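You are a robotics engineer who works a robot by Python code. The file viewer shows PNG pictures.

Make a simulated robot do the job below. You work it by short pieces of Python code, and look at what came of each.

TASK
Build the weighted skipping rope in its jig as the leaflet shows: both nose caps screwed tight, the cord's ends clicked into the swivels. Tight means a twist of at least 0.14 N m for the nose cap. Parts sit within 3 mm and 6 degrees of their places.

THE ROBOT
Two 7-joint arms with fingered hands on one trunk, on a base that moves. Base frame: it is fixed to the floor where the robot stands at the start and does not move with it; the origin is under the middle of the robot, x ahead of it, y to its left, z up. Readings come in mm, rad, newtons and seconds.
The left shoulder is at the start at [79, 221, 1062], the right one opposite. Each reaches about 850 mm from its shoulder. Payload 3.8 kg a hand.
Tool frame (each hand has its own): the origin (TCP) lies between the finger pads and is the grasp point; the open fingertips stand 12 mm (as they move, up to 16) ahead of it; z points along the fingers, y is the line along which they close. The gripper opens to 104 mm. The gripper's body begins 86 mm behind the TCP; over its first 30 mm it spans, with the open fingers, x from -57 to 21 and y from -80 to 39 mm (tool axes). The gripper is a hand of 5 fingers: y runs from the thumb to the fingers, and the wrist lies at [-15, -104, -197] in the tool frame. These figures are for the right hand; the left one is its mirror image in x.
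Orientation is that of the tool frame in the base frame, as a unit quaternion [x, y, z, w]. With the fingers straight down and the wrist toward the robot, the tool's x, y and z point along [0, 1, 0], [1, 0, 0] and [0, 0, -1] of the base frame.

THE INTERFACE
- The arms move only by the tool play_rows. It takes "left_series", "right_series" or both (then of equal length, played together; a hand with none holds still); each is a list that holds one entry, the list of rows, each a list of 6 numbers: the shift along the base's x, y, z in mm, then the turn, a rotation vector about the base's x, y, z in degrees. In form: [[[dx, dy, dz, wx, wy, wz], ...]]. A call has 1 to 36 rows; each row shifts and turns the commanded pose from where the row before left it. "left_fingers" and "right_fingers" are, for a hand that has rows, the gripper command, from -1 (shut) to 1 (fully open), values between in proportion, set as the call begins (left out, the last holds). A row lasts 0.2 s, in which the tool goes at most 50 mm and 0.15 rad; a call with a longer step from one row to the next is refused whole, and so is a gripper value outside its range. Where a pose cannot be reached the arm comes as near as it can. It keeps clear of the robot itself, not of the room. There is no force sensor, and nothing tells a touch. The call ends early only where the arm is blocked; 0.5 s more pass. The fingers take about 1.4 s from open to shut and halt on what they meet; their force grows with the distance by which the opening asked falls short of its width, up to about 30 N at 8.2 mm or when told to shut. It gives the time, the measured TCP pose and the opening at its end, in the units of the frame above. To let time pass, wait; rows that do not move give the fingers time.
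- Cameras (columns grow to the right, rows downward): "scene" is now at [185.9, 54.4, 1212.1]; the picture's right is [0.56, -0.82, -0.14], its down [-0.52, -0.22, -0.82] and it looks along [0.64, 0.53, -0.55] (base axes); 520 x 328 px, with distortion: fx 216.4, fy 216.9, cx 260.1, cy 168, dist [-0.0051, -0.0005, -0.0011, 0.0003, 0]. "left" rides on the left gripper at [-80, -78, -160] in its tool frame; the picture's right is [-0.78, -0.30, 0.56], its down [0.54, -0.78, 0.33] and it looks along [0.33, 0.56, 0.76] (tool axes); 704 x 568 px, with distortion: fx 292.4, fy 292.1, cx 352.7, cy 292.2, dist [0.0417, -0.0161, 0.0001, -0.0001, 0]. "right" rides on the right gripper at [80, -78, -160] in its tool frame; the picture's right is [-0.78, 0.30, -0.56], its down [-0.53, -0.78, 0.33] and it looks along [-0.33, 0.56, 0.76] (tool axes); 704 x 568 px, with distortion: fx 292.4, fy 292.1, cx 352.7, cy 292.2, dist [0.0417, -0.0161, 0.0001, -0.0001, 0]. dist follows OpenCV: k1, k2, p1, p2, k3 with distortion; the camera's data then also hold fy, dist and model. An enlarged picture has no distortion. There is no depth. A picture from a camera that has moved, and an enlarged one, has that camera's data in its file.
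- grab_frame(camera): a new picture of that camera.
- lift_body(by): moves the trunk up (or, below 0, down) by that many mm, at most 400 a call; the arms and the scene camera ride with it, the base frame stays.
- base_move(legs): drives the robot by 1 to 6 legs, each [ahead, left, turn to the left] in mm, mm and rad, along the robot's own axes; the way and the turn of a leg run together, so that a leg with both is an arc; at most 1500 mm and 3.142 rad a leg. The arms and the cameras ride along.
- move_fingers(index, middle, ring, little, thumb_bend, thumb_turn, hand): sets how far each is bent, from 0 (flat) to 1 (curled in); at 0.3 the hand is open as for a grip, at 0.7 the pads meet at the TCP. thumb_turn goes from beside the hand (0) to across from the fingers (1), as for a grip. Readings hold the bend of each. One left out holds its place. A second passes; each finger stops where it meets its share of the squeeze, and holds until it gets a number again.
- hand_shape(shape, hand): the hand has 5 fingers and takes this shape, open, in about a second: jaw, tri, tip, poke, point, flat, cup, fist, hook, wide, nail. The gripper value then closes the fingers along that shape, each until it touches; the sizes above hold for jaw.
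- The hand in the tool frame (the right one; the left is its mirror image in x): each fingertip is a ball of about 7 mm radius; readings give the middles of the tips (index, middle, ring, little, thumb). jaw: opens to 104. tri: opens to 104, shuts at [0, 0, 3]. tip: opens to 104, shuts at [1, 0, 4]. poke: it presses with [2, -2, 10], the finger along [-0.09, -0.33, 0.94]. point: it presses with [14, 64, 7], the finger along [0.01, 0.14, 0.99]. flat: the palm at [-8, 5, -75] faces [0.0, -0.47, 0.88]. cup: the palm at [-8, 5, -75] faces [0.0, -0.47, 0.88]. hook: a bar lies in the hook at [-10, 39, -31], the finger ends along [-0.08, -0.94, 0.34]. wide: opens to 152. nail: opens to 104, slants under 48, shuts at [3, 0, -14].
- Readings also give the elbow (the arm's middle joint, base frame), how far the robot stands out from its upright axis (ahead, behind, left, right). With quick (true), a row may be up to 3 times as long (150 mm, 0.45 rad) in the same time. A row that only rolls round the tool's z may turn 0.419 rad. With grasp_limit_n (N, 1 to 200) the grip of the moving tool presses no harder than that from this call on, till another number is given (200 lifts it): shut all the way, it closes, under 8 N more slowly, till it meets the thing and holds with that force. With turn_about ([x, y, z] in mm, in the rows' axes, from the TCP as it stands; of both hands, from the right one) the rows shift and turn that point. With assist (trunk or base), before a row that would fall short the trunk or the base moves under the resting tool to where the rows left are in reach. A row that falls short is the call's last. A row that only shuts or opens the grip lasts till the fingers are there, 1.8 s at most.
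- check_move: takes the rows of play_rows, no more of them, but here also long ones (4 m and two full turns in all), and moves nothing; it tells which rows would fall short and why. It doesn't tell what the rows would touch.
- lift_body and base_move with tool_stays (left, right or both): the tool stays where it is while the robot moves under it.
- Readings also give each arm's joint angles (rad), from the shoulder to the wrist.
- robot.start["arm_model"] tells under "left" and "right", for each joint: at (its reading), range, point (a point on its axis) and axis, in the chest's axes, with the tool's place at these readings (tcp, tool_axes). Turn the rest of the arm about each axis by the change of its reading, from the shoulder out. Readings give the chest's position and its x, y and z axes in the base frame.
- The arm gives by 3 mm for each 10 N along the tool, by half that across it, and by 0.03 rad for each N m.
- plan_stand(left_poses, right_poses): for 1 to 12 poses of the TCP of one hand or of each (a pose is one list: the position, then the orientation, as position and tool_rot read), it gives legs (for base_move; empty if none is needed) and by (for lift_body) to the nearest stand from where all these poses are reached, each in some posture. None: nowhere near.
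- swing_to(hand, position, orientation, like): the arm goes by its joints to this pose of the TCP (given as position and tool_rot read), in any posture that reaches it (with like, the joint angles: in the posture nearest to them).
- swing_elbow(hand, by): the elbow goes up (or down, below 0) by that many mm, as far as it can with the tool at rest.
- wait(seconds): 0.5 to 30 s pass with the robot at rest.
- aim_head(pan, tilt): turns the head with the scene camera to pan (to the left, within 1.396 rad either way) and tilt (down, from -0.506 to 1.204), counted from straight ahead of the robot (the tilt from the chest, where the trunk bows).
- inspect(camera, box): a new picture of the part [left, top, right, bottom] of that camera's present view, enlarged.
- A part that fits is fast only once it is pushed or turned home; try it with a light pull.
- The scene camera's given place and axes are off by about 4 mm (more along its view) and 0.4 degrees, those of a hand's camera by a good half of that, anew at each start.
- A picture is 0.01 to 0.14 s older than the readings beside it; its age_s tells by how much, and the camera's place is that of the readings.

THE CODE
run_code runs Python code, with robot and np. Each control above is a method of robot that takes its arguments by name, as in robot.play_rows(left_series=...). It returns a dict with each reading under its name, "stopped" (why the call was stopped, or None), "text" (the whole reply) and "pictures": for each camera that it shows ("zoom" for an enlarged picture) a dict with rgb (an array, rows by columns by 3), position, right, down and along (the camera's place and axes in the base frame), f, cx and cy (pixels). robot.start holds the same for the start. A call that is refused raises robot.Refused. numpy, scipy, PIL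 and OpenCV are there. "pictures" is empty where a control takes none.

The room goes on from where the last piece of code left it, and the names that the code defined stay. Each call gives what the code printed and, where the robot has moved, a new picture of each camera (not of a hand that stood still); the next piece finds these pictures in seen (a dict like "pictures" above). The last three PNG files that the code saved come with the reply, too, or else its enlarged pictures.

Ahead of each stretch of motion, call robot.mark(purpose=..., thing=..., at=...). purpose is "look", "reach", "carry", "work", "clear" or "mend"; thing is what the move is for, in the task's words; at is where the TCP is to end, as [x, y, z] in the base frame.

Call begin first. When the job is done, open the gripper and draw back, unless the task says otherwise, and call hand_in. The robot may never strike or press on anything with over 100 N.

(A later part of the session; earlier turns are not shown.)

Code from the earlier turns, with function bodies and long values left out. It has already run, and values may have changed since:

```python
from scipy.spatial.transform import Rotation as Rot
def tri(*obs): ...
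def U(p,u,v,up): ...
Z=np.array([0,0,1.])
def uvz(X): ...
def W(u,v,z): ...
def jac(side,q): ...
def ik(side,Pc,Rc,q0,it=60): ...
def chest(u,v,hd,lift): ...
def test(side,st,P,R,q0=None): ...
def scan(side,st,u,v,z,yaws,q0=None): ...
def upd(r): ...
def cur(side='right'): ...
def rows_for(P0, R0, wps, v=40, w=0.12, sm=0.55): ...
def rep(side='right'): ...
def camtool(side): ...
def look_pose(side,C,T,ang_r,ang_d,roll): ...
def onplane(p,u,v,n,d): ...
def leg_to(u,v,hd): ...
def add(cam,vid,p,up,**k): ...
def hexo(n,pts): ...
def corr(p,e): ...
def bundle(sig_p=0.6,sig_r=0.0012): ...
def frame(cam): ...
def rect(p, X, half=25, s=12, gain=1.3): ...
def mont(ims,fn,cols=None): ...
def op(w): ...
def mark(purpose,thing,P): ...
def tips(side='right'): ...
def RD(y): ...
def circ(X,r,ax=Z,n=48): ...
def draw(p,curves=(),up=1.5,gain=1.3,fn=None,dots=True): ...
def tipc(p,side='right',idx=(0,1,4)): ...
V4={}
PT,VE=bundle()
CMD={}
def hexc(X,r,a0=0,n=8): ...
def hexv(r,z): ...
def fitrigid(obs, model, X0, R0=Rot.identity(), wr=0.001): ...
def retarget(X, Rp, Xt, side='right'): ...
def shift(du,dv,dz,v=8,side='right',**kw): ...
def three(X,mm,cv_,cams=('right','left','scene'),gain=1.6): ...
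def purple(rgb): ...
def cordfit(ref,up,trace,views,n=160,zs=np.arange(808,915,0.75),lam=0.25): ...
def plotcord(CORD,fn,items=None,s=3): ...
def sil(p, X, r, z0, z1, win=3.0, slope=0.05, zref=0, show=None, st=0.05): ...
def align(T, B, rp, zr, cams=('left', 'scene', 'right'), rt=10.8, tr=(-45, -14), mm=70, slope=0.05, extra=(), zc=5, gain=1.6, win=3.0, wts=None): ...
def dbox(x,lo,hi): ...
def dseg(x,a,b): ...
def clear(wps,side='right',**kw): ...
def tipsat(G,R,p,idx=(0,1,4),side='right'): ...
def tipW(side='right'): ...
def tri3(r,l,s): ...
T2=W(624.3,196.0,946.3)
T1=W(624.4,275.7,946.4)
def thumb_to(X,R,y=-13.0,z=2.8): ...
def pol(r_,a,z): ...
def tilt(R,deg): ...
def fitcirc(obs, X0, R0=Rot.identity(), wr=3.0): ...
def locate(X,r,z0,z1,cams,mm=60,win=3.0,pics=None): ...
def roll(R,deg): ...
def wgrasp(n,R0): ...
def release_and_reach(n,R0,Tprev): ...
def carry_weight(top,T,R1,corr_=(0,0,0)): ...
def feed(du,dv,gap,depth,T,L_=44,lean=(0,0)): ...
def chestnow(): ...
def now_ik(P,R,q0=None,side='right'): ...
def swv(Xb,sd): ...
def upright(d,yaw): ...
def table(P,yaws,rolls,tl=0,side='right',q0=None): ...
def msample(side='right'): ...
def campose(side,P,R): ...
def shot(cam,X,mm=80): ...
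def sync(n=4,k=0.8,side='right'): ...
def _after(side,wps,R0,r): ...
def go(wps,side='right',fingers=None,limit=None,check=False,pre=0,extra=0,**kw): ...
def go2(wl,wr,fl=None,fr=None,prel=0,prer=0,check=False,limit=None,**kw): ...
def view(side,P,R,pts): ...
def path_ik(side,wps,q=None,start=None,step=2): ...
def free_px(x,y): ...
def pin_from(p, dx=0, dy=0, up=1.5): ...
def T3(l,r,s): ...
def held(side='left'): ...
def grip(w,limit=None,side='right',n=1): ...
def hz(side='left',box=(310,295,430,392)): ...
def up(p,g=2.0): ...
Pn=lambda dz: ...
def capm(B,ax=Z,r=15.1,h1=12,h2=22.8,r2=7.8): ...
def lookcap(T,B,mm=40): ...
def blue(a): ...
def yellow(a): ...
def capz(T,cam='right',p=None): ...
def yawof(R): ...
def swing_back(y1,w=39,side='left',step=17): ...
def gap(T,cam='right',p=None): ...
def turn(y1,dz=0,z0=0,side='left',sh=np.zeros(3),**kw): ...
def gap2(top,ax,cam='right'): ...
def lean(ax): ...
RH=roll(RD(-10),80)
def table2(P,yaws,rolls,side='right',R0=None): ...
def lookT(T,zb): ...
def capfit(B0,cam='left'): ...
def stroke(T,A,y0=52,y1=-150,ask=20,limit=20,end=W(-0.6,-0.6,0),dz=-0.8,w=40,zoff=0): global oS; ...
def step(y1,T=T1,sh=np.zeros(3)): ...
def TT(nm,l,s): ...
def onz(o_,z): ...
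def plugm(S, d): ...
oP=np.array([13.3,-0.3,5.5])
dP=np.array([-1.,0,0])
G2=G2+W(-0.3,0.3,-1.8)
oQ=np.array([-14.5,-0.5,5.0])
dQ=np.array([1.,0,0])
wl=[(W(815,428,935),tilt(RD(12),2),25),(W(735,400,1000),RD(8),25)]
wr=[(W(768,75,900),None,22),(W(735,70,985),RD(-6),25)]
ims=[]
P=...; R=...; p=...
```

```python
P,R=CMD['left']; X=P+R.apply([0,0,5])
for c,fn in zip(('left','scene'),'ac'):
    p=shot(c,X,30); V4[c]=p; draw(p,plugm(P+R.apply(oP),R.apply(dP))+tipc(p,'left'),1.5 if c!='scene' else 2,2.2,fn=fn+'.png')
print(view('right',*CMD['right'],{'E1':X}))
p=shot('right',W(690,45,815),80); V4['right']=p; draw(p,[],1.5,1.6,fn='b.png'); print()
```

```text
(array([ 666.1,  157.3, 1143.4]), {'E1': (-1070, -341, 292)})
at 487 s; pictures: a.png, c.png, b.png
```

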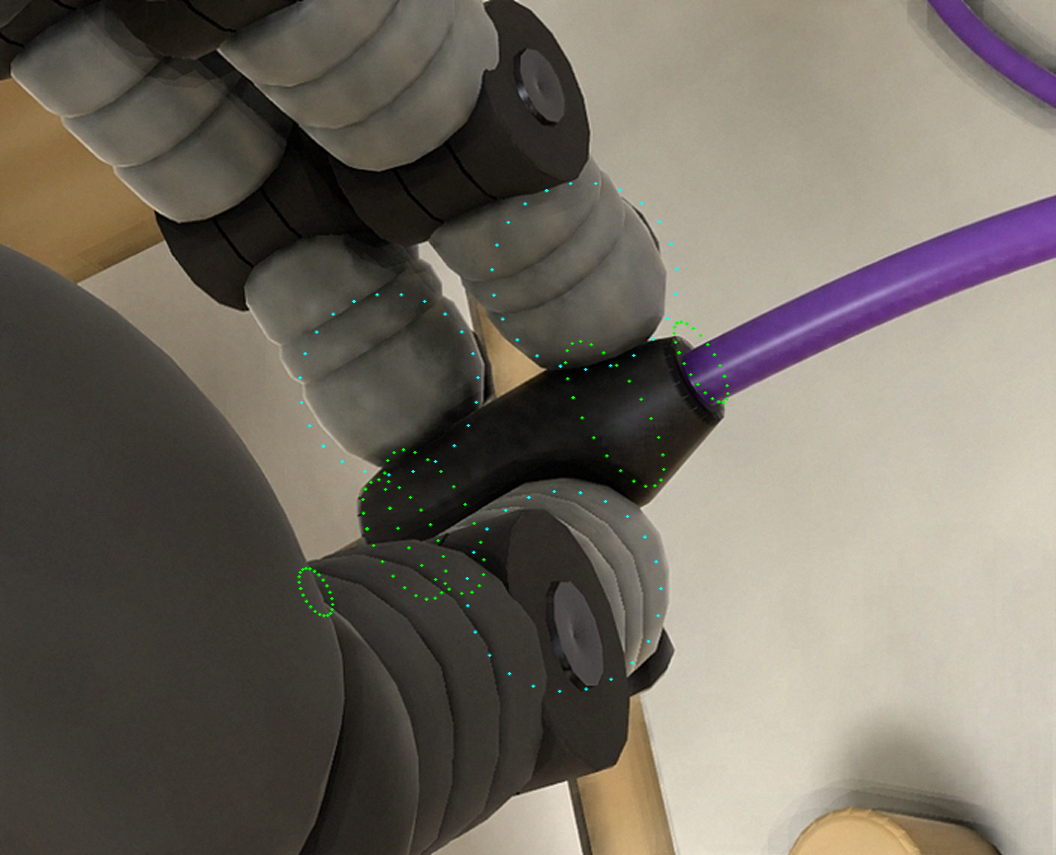

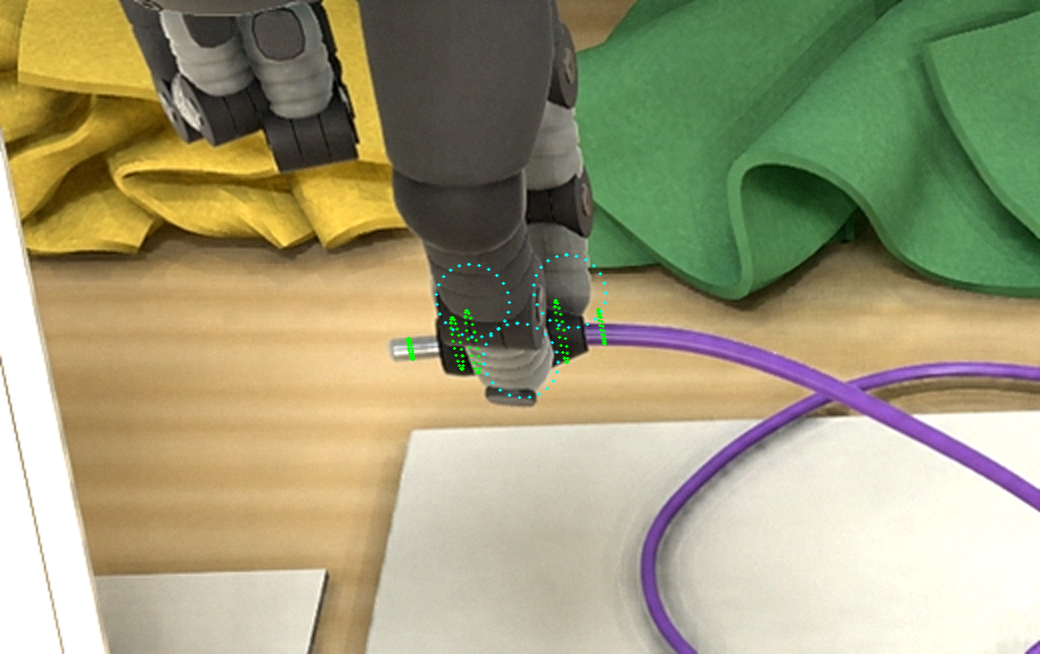

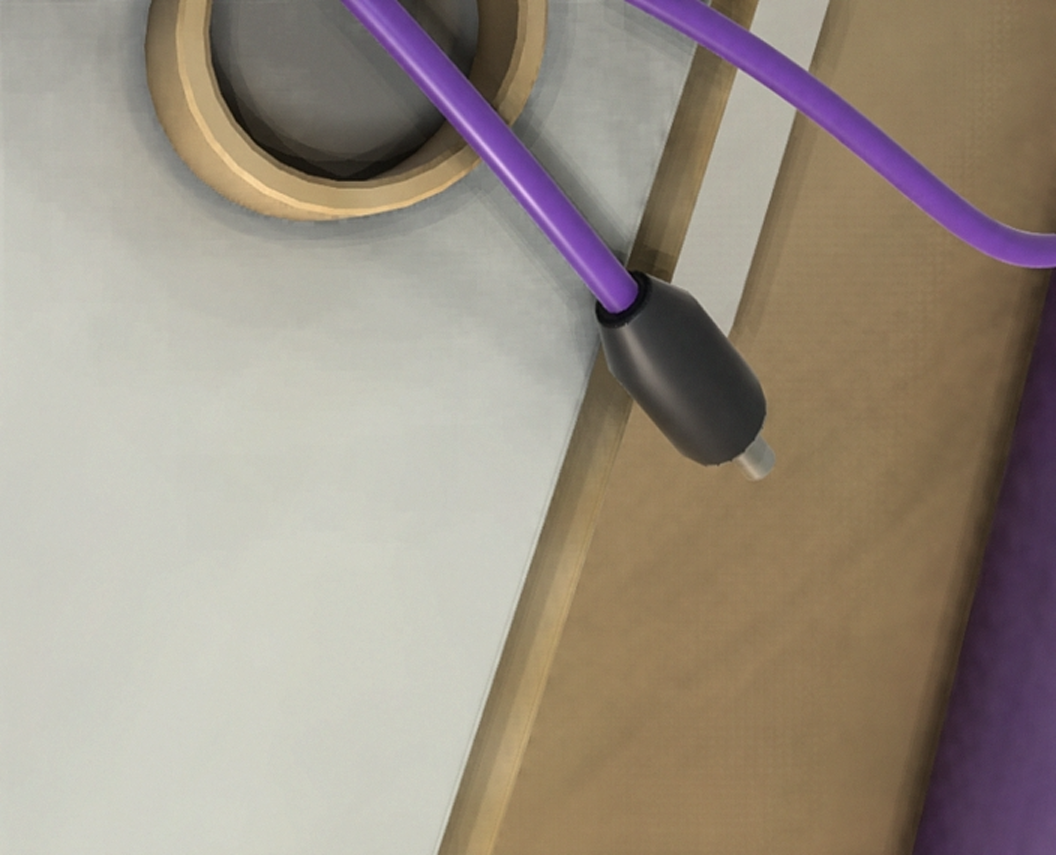

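```python
table2(W(624,282,985),[-30,-20,-10,0,10,20],[-80,-90,-100],side='left')
table2(W(570,282,1008),[-30,-20,-10,0,10,20],[-90],side='left')
table2(W(690,290,1008),[-30,-20,-10,0,10,20],[-90],side='left')
ax_=tri(U(V4['left'],700,382,1.5),U(V4['scene'],586,336,2)); P,R=CMD['left']; print(R.inv().apply(ax_[0]-P),ax_[1])
```

```text
roll\yaw   -30   -20   -10     0    10    20
    -80   0.75  0.60  0.47  0.36  0.27  0.21
    -90   0.79  0.68  0.55  0.44  0.35  0.30
   -100   0.74  0.76  0.64  0.53  0.45  0.40
roll\yaw   -30   -20   -10     0    10    20
    -90   0.57  0.44  0.32  0.22  0.15  0.11
roll\yaw   -30   -20   -10     0    10    20
    -90   0.78  0.83  0.74  0.60  0.50  0.42
[-12.27167064  -0.08499463   8.1       ] [0.9, 0.9]
at 487 s; pictures: none, as the robot has not moved
```

```python
oP=np.array([14.2,-0.4,5.8]); dP=np.array([-1.,-0.01,0.035]); dP/=np.linalg.norm(dP)
def upr(d,yaw,rl):
    R1=roll(RD(yaw),rl); w=R1.apply(d); a=np.cross(w,Z); return Rot.from_rotvec(a/max(np.linalg.norm(a),1e-9)*np.arcsin(np.linalg.norm(a)))*R1
RU1=upr(dP,-15,-90); SK1=np.r_[T1[:2],966.8]; HP=SK1+[0,0,9+7]-RU1.apply(oP); print(uvz(HP))
wl=[(W(722,335,1004),roll(RD(-3),-42)),(W(690,295,1010),RU1),(HP+W(-50,4,16),None,32),(HP+[0,0,6],None,22),(HP,None,8)]
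wr=[(W(680,70,975),roll(RD(-8),35)),(W(612,118,915),RH)]
clear(wl,side='left'); clear(wr,side='right'); go2(wl,wr,check=True,w=0.135)
print(view('right',W(612,118,915),RH,{'pin':SK1,'T2':T2+[0,0,20]}))
```

```text
[626.6 281.6 996.8]
clearance {'shelf': 98, 'tray': 115, 'leaflet': 76, 'handles': 8, 'other': 94, 'mat': 105}
clearance {'shelf': 140, 'tray': 161, 'leaflet': 375, 'handles': 90, 'other': 94, 'mat': 53}
21 rows: every row is in reach
(array([ 510.8,   -8.6, 1020.9]), {'pin': (187, 350, 310), 'T2': (230, 324, 240)})
at 487 s; pictures: scene
```

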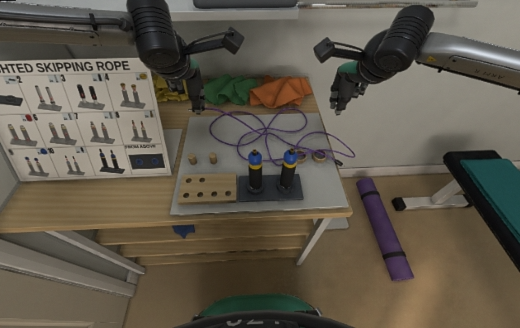

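```python
mark('carry','left cord plug to its swivel',HP)
go2(wl,wr,fr=op(24),w=0.135); tips('left')
def lookP(side,o_,d_,SK,mm=36):
    P,R=CMD[side]; S=P+R.apply(o_); oth='right' if side=='left' else 'left'
    for c,fn in zip((side,oth,'scene'),'abc'):
        p=shot(c,S+[0,0,2],mm); V4[c]=p; draw(p,plugm(S,R.apply(d_))+[(circ(SK,4.4),1)],1.5 if c!='scene' else 2,2.0,fn=fn+'.png')
lookP('left',oP,dP,SK1)
```

```text
left t 491.8 uvz [626.2 280.2 998.4] yaw -14.8 zaxis [-0.256 -0.966  0.036] open 5.3 q [ 0.35  0.8  -0.71  1.91  2.41 -0.45 -0.04]
  read-cmd [-0.4 -1.4  1.6] [-0.07 -0.15  0.17]
right t 491.8 uvz [611.5 118.  915.5] yaw -10.0 zaxis [ 0.171  0.97  -0.175] open 24.7 q [ 0.96  1.41 -1.72  2.02 -2.01 -0.54 -1.77]
  read-cmd [-0.5 -0.   0.5] [-0.11  0.26 -0.03]
tri 5.3 [[-8.0, 9.3, 4.3], [9.6, 9.2, 4.3], [25.2, -7.2, -56.0], [36.6, -8.3, -62.1], [0.3, -9.7, 3.4]] [0.68, 0.68, 0.95, 0.96, 0.68, 1.0]
at 492 s; pictures: scene, right, left, a.png, b.png, c.png
```

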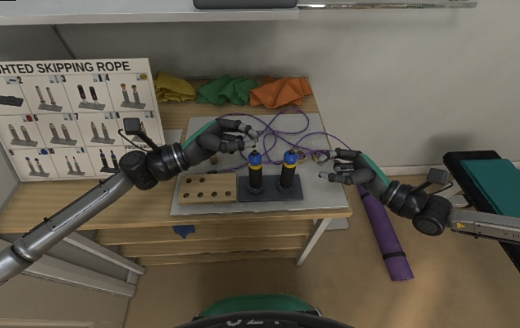

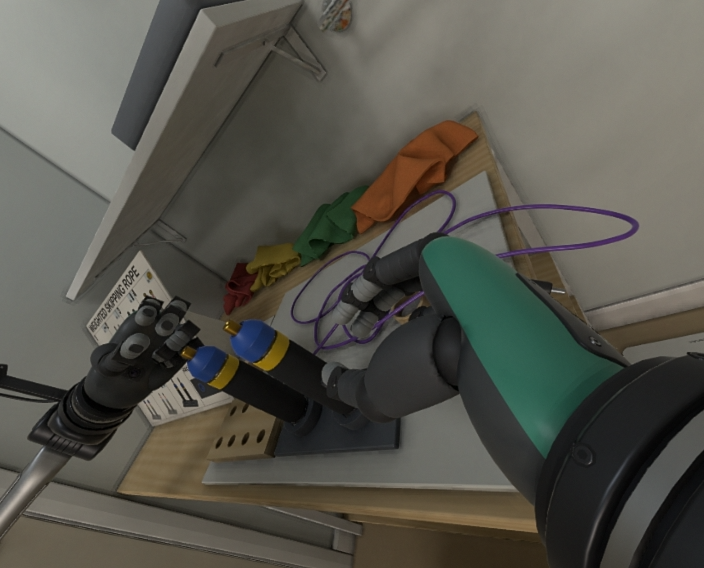

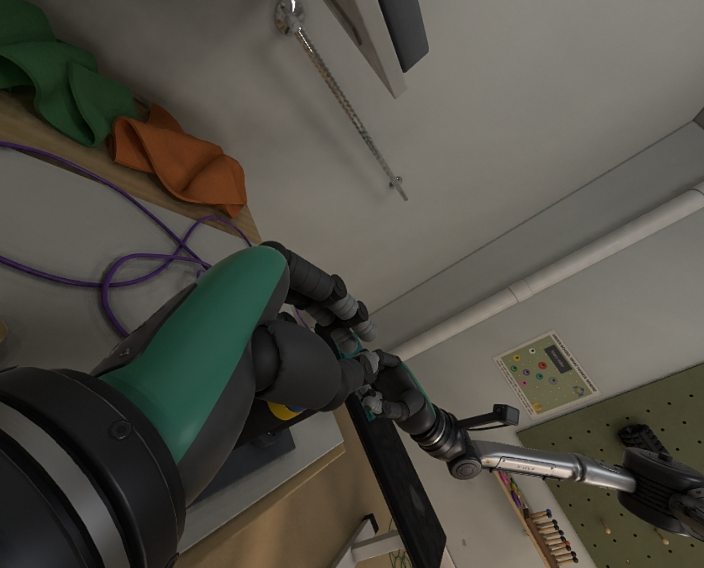

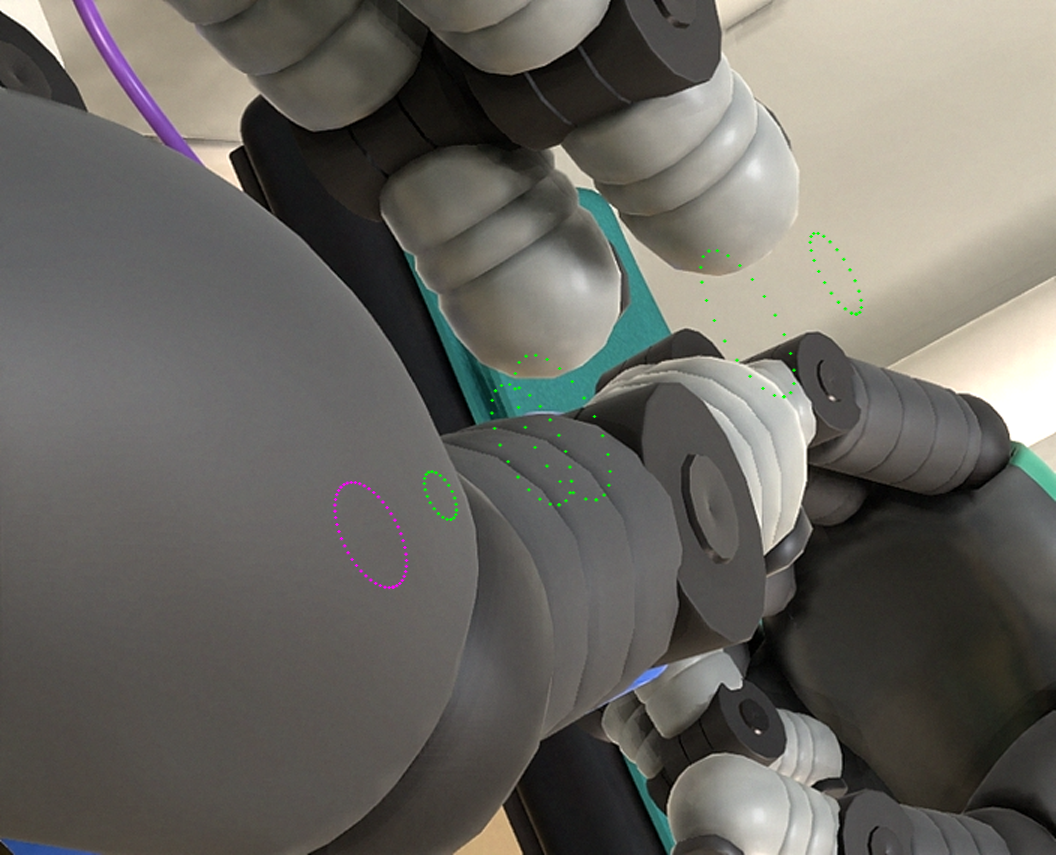

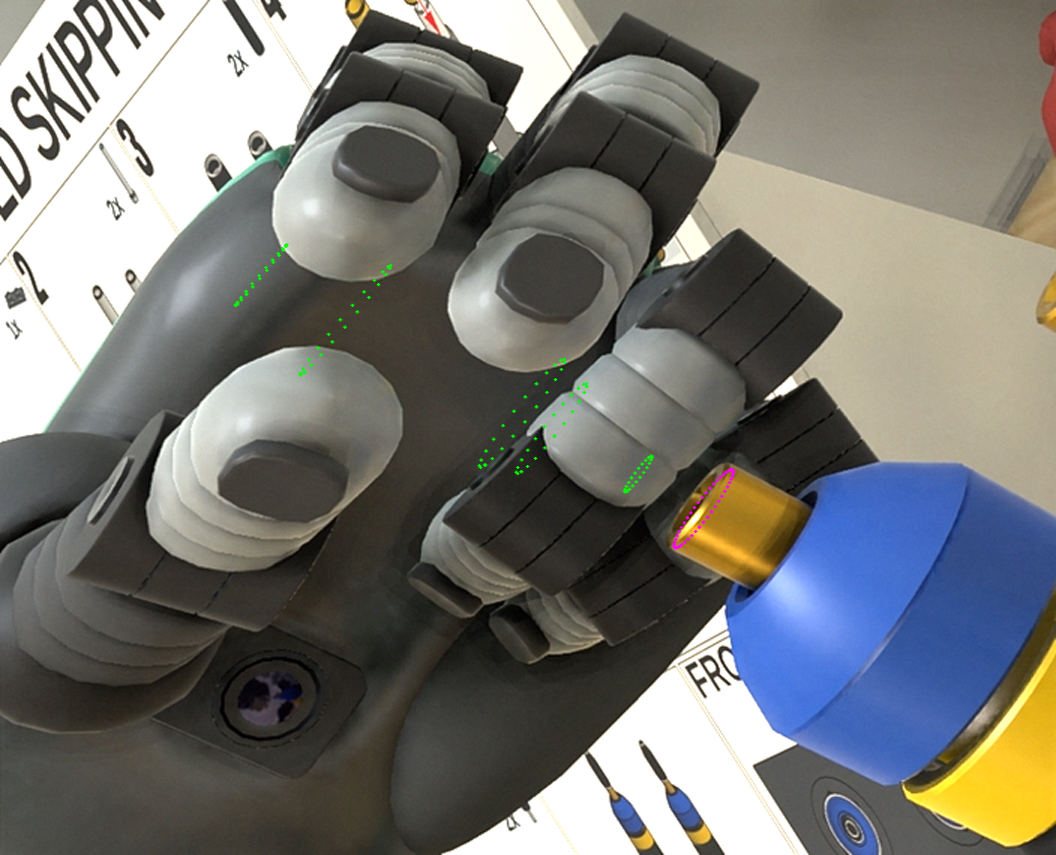

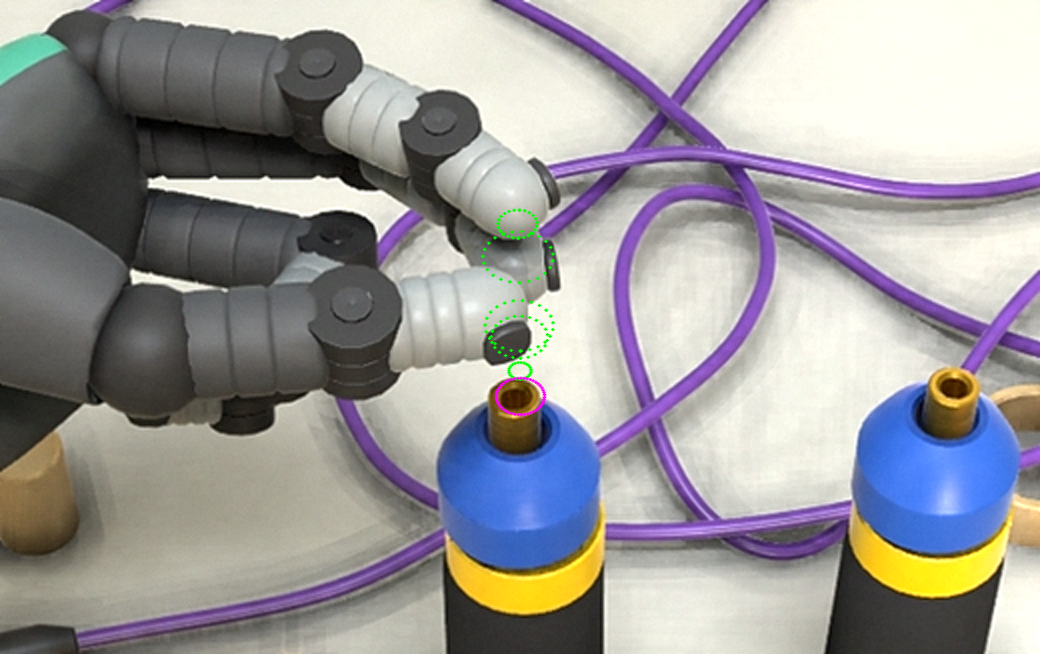

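```python
p=shot('scene',W(720,250,815),330); V4['scene']=p; draw(p,[],2,1.4,fn='a.png')
p=shot('scene',W(700,390,815),70); draw(p,[],2,1.6,fn='b.png')
p=shot('right',W(690,25,815),70); V4['right']=p; draw(p,[],1.5,1.8,fn='c.png'); print()
```

```text
at 492 s; pictures: a.png, b.png, c.png
```

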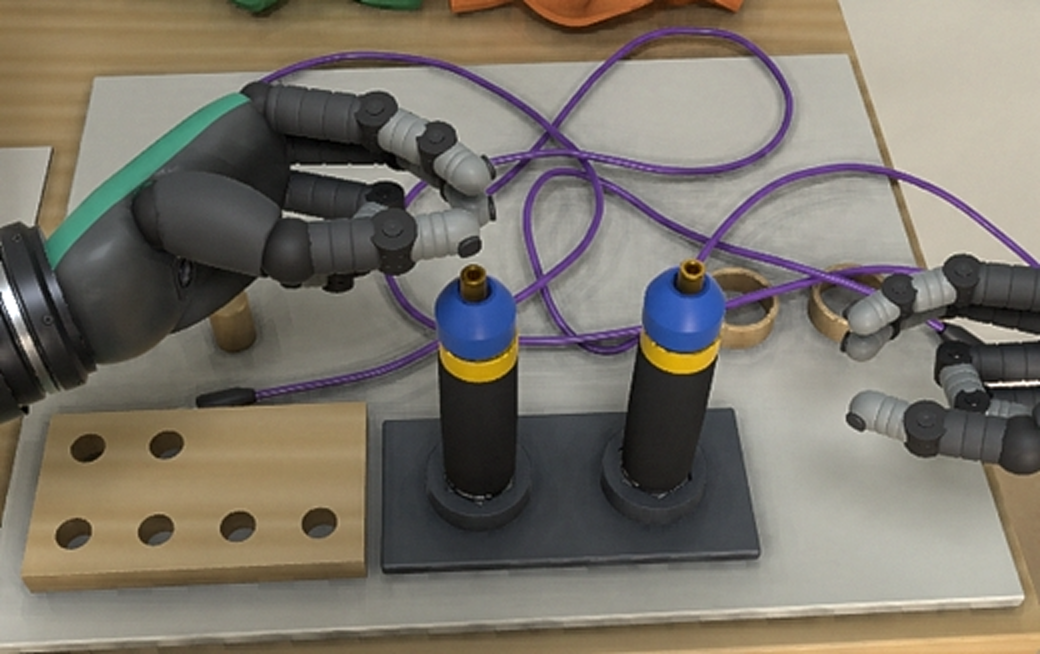

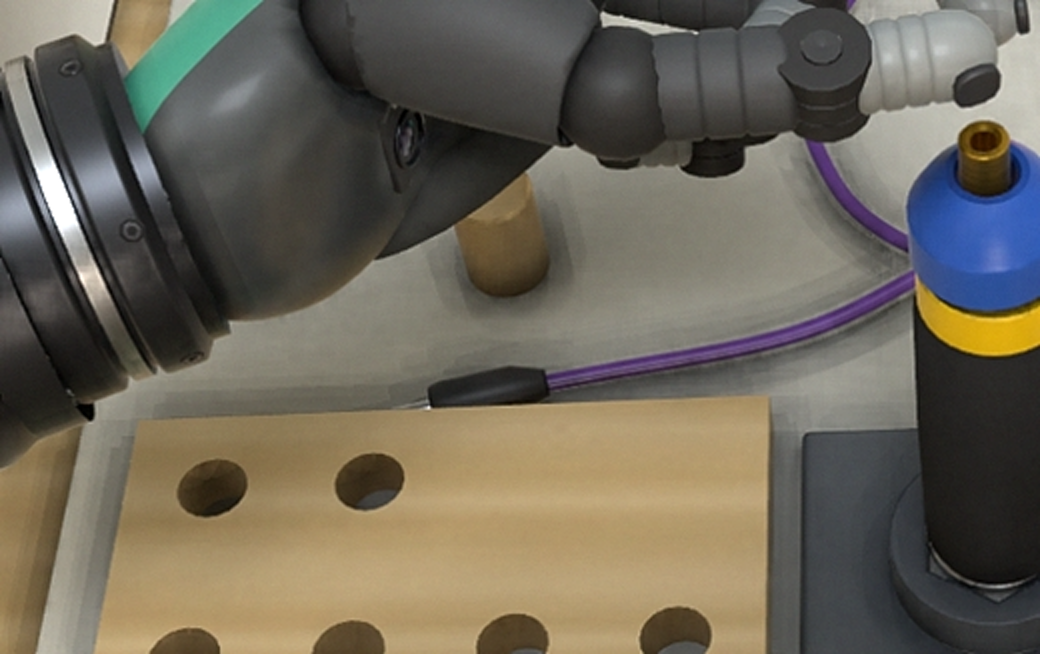

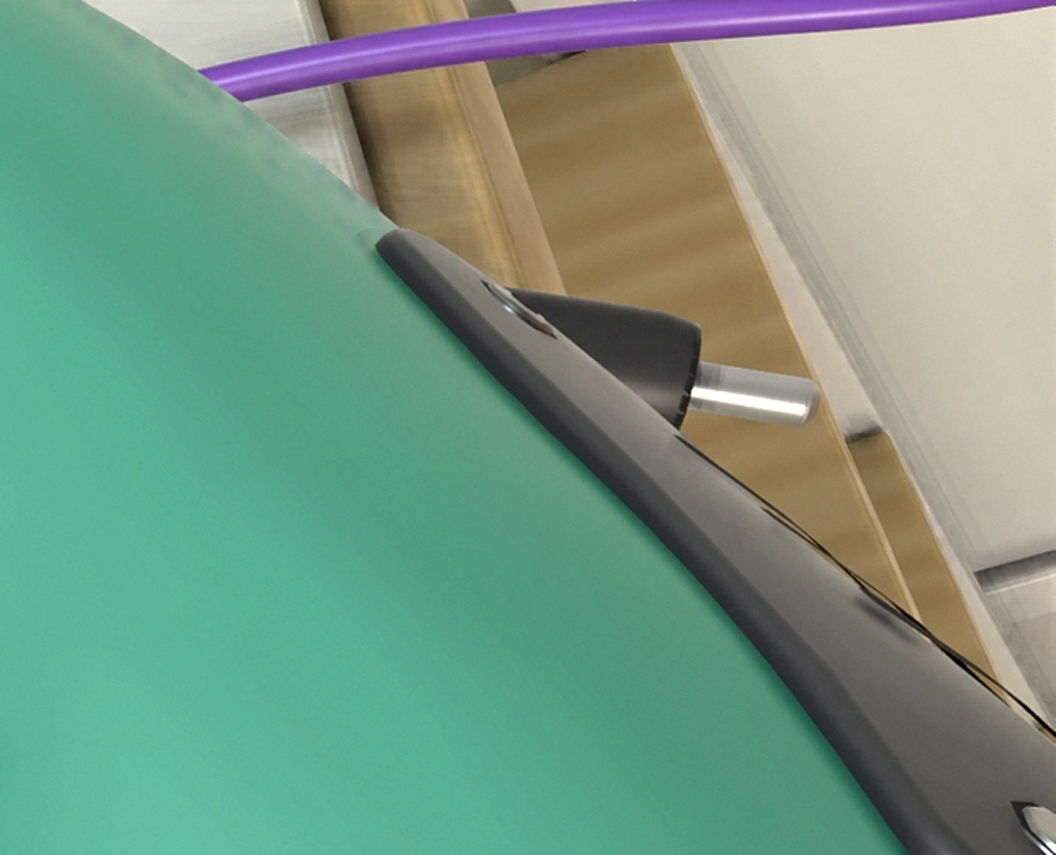

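```python
ps_=shot('scene',W(665,390,822),75); pr_=shot('right',W(660,385,825),130); pl_=None
print(view('left',*CMD['left'],{'E1':W(690,395,815),'blk':W(665,330,833),'peg':W(724,396,838)}))
draw(ps_,[],2,1.6,fn='a.png'); draw(pr_,[],1.5,1.8,fn='b.png'); print({k:(uvz(v) if np.shape(v)==(3,) else '') for k,v in PT.items()} if isinstance(PT,dict) else type(PT))
```

```text
(array([ 593.7,  458.7, 1071.6]), {'E1': (-22, 395, 281), 'blk': (127, 402, 280), 'peg': (-9, 324, 274)})
{'Bbl': array([669.5, 474.9, 824.9]), 'Bbr': array([669.2, 327.8, 825.4]), 'Bfl': array([584.7, 475.1, 824.5]), 'Bfr': array([584.2, 327.1, 824.6]), 'C1': array([878.2, 444.3, 831.6]), 'C2': array([820.5, 441.3, 831.7]), 'E1p': array([812.8, 319.3, 816.6]), 'E2p': array([777.6, 211.4, 815. ]), 'H1': array([649.5, 455.7, 825.4]), 'H2': array([649.6, 419.6, 825.3]), 'J1a': array([642.6, 276.1, 831.8]), 'J1b': array([633.7, 260.1, 831.7]), 'J1c': array([615.4, 260. , 831.6]), 'J1d': array([606.2, 275.3, 831.4]), 'J1e': array([615.3, 291.1, 831.1]), 'J1f': array([633.7, 291.6, 831.8]), 'J2a': array([642.9, 195.6, 831.3]), 'J2b': array([633.6, 179.7, 831.3]), 'J2c': array([615.5, 179.6, 831.4]), 'J2d': array([606.2, 195.5, 831.5]), 'J2e': array([615.4, 211.3, 831.2]), 'J2f': array([633.7, 211.3, 831.3]), 'P1': array([852. , 195.8, 822.1]), 'P2': array([575.1, 437.2, 823. ]), 'R1': array([830.4, 126.6, 821. ]), 'R2': array([809.8, 380.6, 822.4]), 'S1': array([724.2, 455.8, 896.9]), 'S2': array([724. , 396.2, 897. ]), 'TA': array([724.4, 141.1, 938.5]), 'TB': array([724.4,  81. , 938.8]), 'V1': array([822.1, 262.1, 844.9]), 'V2': array([790.8, 338.6, 844.8]), 'W1': array([604.5, 455.5, 852.7]), 'W2': array([604.6, 419.6, 852.5]), 'W3': array([604.8, 383.6, 852.5]), 'W4': array([604.7, 347.6, 852.8]), 'J1':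 array([624.5, 275.7, 831.6]), 'J2': array([624.6, 195.5, 831.3])}
at 492 s; pictures: a.png, b.png
```

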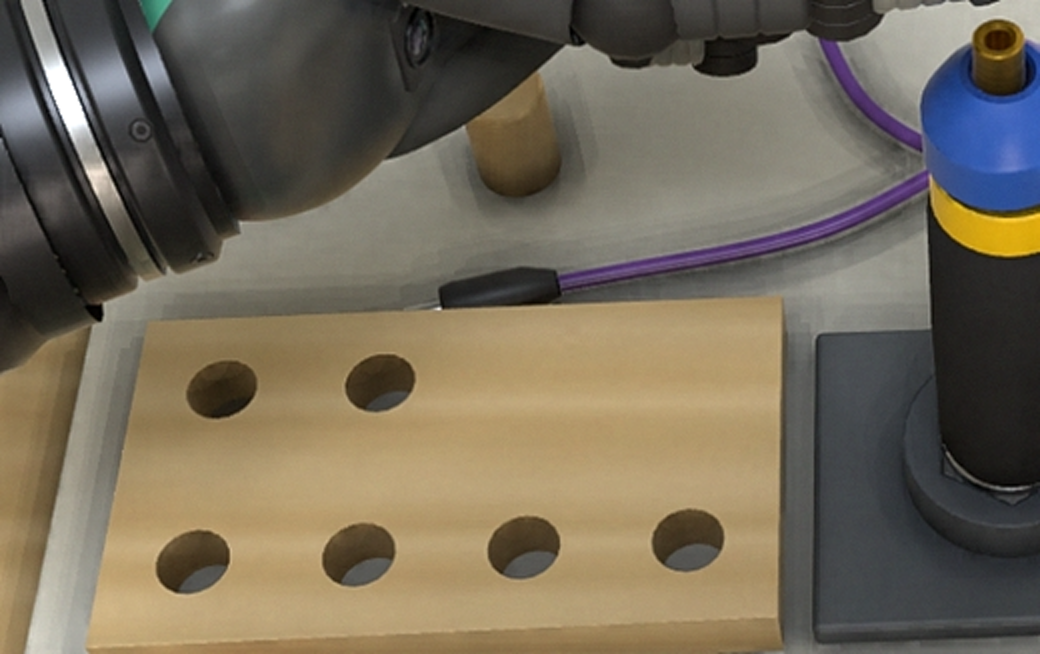

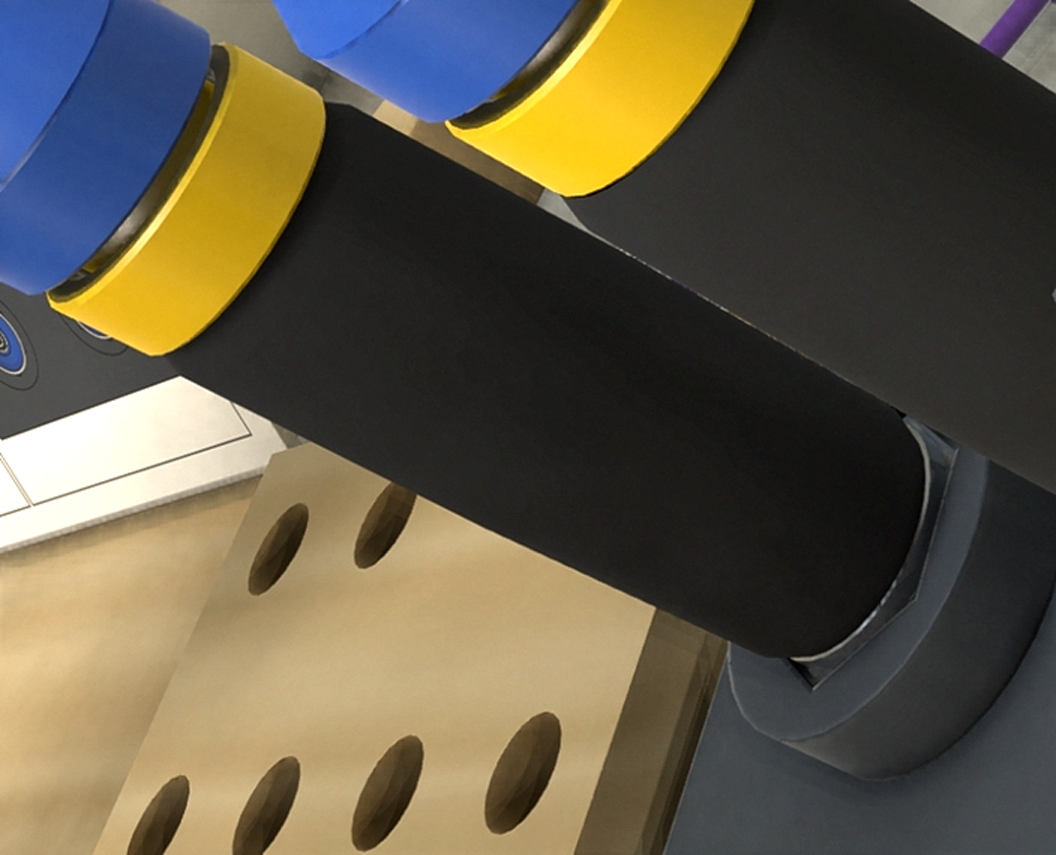

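```python
for nm,q,z in (('shoulder',(440,302),815),('rear',(560,283),815),('lead',(640,268),813),('lead',(720,253),812),('lead',(800,236),812),('lead',(860,214),813),('lead',(925,183),815),('Bbl',(148,322),825),('Bbr',(780,297),825),('peg base front',(521,195),809),('peg base l',(482,170),809),('peg base r',(560,163),809)):
    print(nm,uvz(onz(U(ps_,*q,2),z)))
print([k for k in PT])
print(robot.start['text'][:200])
```

```text
shoulder [678.  410.6 815. ]
rear [682.3 382.3 815. ]
lead [687.3 363.5 813. ]
lead [691.6 344.4 812. ]
lead [695.9 324.9 812. ]
lead [701.2 310.  813. ]
lead [708.6 293.8 815. ]
Bbl [668.4 475.5 825. ]
Bbr [668.6 328.4 825. ]
peg base front [714.1 394.9 809. ]
peg base l [722.5 405.3 809. ]
peg base r [723.9 385.8 809. ]
['Bbl', 'Bbr', 'Bfl', 'Bfr', 'C1', 'C2', 'E1p', 'E2p', 'H1', 'H2', 'J1a', 'J1b', 'J1c', 'J1d', 'J1e', 'J1f', 'J2a', 'J2b', 'J2c', 'J2d', 'J2e', 'J2f', 'P1', 'P2', 'R1', 'R2', 'S1', 'S2', 'TA', 'TB', 'V1', 'V2', 'W1', 'W2', 'W3', 'W4', 'J1', 'J2']
time: 0.0
left_position: [402.1, 439.5, 1123.8]
left_tool_rot: [0.707, 0.708, 0.001, 0.001]
left_opening: 103.6
left_shape: jaw
left_bend: [0.3, 0.3, 0.3, 0.3, 0.3, 0.97]
left_fingertips: [[-5.5, 57.8
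at 492 s; pictures: none, as the robot has not moved
```

```python
RF=tilt(RD(-80),-25); oF=np.array([0,20.9,4.0])
def Fp(u,v,z,R=RF): return W(u,v,z)-R.apply(oF)
P,R=CMD['left']
wl=[(P+W(15,45,18),None,30),(W(680,375,975),roll(tilt(RD(-48),-12),-45)),(Fp(690,352,900),RF),(Fp(690,350,846),None,22)]
rest=[(Fp(690,350,819),None),(Fp(700,411,819),None)]
clear(wl+rest,side='left'); go(wl+rest,side='left',check=True); q,mm,m,ps=path_ik('left',wl+rest); print(q.round(2),mm,m,ps)
print(view('left',Fp(690,350,846),RF,{'plug':W(680,396,815),'lead':W(690,350,812),'peg':W(724,396,838)}))
```

```text
clearance {'shelf': 72, 'tray': 93, 'leaflet': 46, 'handles': 18, 'other': 150, 'mat': 27}
26 rows: every row is in reach
[ 1.35  0.65 -1.57  1.47  1.46 -1.18 -0.59] 0.6115266767201313 0.8248745059403371 [array([ 236.3,  439.8, 1205.8]), array([ 236.9,  508.9, 1205.8]), array([ 303.5,  561.6, 1184.7]), array([ 476.1,  661.1, 1129.9]), array([ 564.9,  604.6, 1101.3]), array([ 709.8,  441.8, 1054.4]), array([ 711.8,  430.5, 1000.6])]
(array([ 607.9,  356.5, 1036.4]), {'plug': (399, 366, 236), 'lead': (367, 315, 238), 'peg': (339, 391, 233)})
at 492 s; pictures: scene
```

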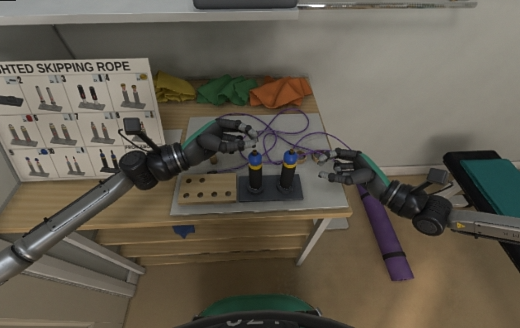

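```python
RF=tilt(RD(-80),-15); oF=np.array([0,29.4,4.0])
def Fp(u,v,z): return W(u,v,z)-RF.apply(oF)
P,R=CMD['left']
wl=[(P+W(15,45,18),None,30),(W(680,385,975),roll(tilt(RD(-48),-8),-45)),(Fp(690,352,895),RF),(Fp(690,350,838),None,20)]
clear(wl+[(Fp(690,350,819),None),(Fp(700,411,819),None)],side='left')
mark('mend','left cord plug lying against the block',Fp(700,411,819))
go(wl,side='left',fingers=op(45),w=0.135); tips('left')
S1_=W(678,410.6,815); d1=W(4.3,-28.3,0)/28.6
peg=[(circ(W(724,v,z),10),1) for v in (396,456) for z in (838.5,)]
for c,fn,mm in zip(('left','right','scene'),'abc',(90,110,75)):
    p=shot(c,W(692,378,826),mm); V4[c]=p; draw(p,plugm(S1_,d1)+tipc(p,'left')+peg,1.5 if c!='scene' else 2,2.0,fn=fn+'.png')
```

```text
clearance {'shelf': 82, 'tray': 115, 'leaflet': 36, 'handles': 18, 'other': 169, 'mat': 34}
left t 496.7 uvz [684.7 377.9 851.7] yaw -80.0 zaxis [-0.049  0.255 -0.966] open 44.8 q [ 1.13  0.66 -1.26  1.58  1.37 -1.22 -0.56]
  read-cmd [-0.6  0.9  2.2] [-0.03  0.22  0.08]
tri 44.8 [[-7.9, 29.0, 4.1], [8.9, 30.1, 3.6], [25.2, -7.2, -56.0], [36.6, -8.3, -62.1], [0.1, -31.2, 2.7]] [0.53, 0.53, 0.95, 0.96, 0.53, 1.0]
at 497 s; pictures: scene, left, a.png, b.png, c.png
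```

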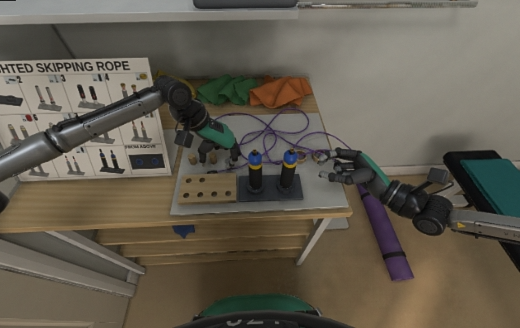

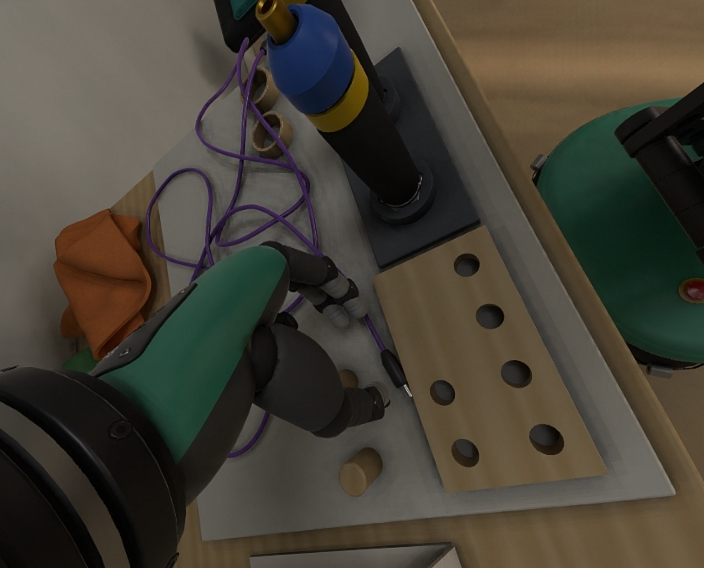

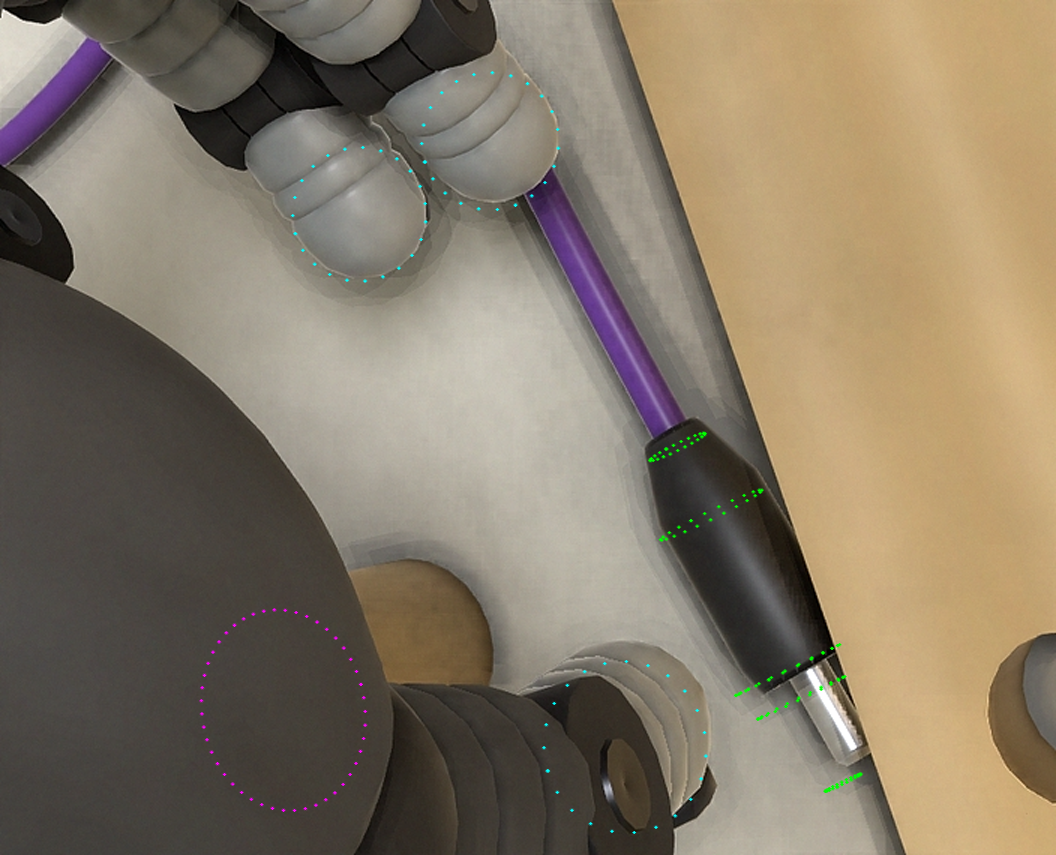

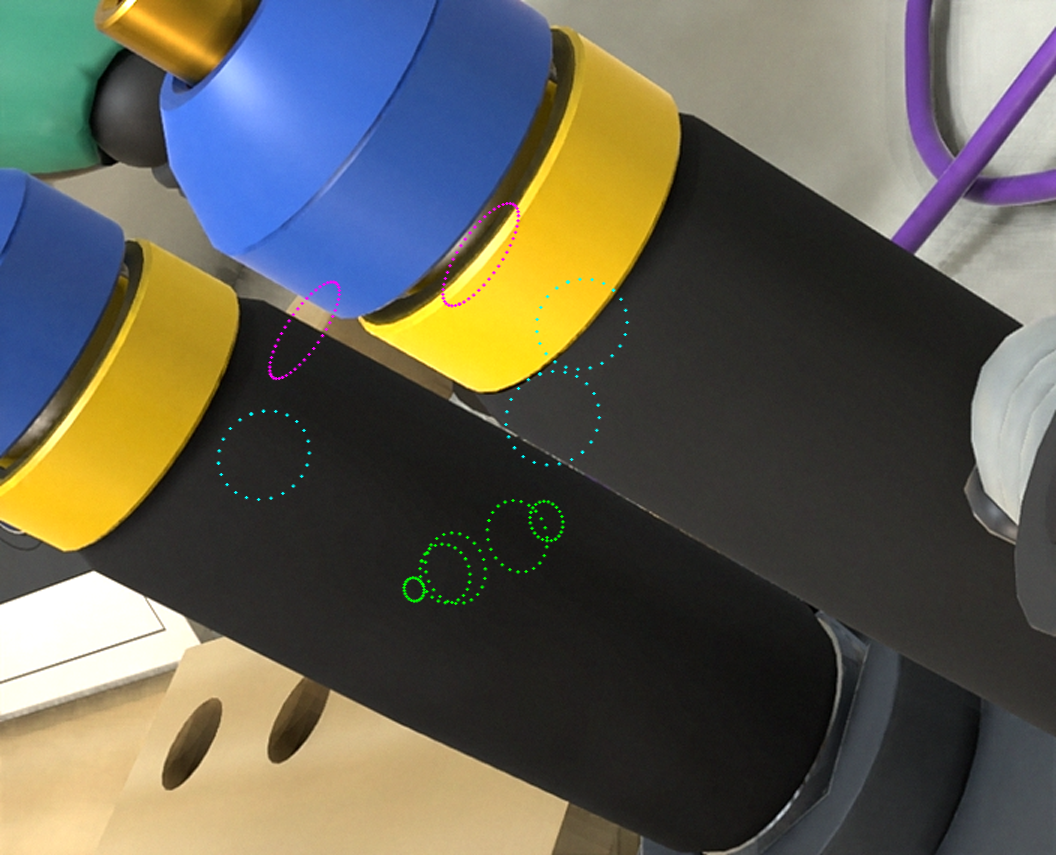

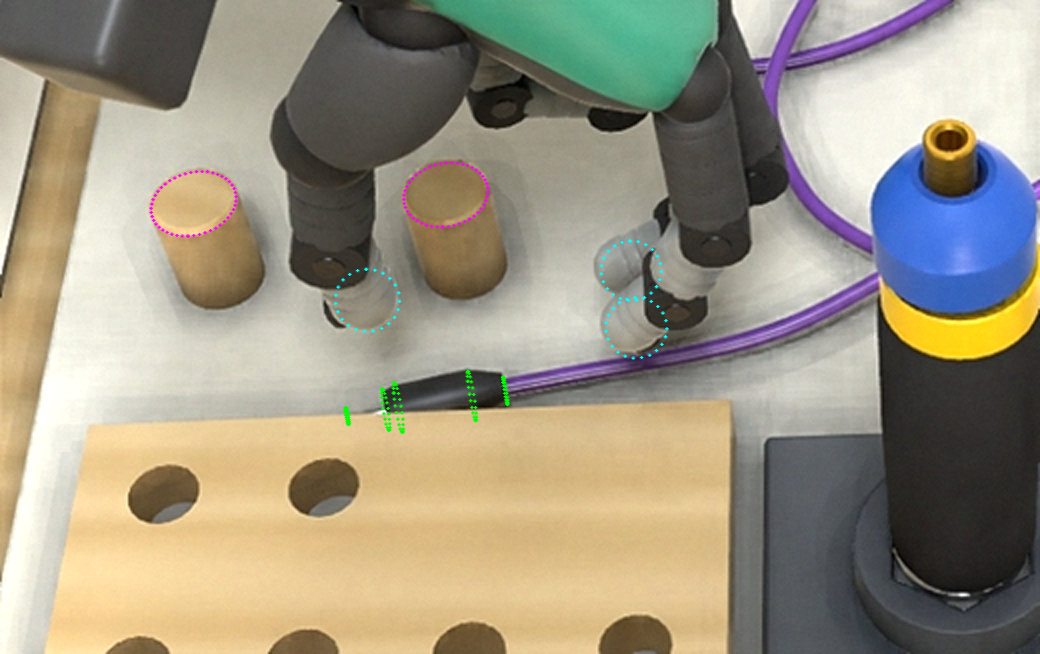

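```python
P,R=CMD['left']
for q in ((545,190),(600,300),(668,425)): print(uvz(onz(U(V4['left'],*q,1.5),811)),uvz(onz(U(V4['left'],*q,1.5),813)))
X,e=tri(U(V4['left'],15,215,1.5),U(V4['scene'],617,115,2)); print('ring PIP',uvz(X),R.inv().apply(X-P).round(1),e)
sync(1,0.8,'left')
```

```text
[689.3 350.4 811. ] [688.5 350.8 813. ]
[687.1 364.5 811. ] [686.3 364.8 813. ]
[684. 380. 811.] [683.2 380.1 813. ]
ring PIP [708.  349.2 882.8] [ 17.6  21.6 -40.3] [0.0, 0.0]
sync left [-0.5  0.7  1.8] [-0.02  0.18  0.06]
at 497 s; pictures: none, as the robot has not moved
```

```python
def Fq(u,v,z,yaw): R=tilt(RD(yaw),-15); return (W(u,v,z)-R.apply(oF),R)
wl=[(*Fq(689.2,351,819.2,-80),6),(*Fq(690.5,372,819,-85),9),(*Fq(694,390,819,-91),6),(*Fq(697.5,409,819,-96),6)]
go(wl,side='left',sm=0.45); tips('left')
for c,fn,mm in zip(('left','scene'),'ac',(90,75)):
    p=shot(c,W(695,420,822),mm); V4[c]=p; draw(p,tipc(p,'left')+peg,1.5 if c!='scene' else 2,2.0,fn=fn+'.png')
```

```text
left t 499.9 uvz [699.1 435.1 831.6] yaw -95.8 zaxis [ 0.03   0.256 -0.966] open 45.0 q [ 1.11  0.7  -1.24  1.44  1.5  -1.27 -1.04]
  read-cmd [-1.3 -1.1  1.1] [-0.02 -0.25  0.14]
tri 45.0 [[-7.9, 29.0, 4.1], [8.9, 30.1, 3.6], [25.2, -7.2, -56.0], [36.6, -8.3, -62.1], [0.1, -31.2, 2.7]] [0.53, 0.53, 0.95, 0.96, 0.53, 1.0]
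at 500 s; pictures: scene, left, a.png, c.png
```

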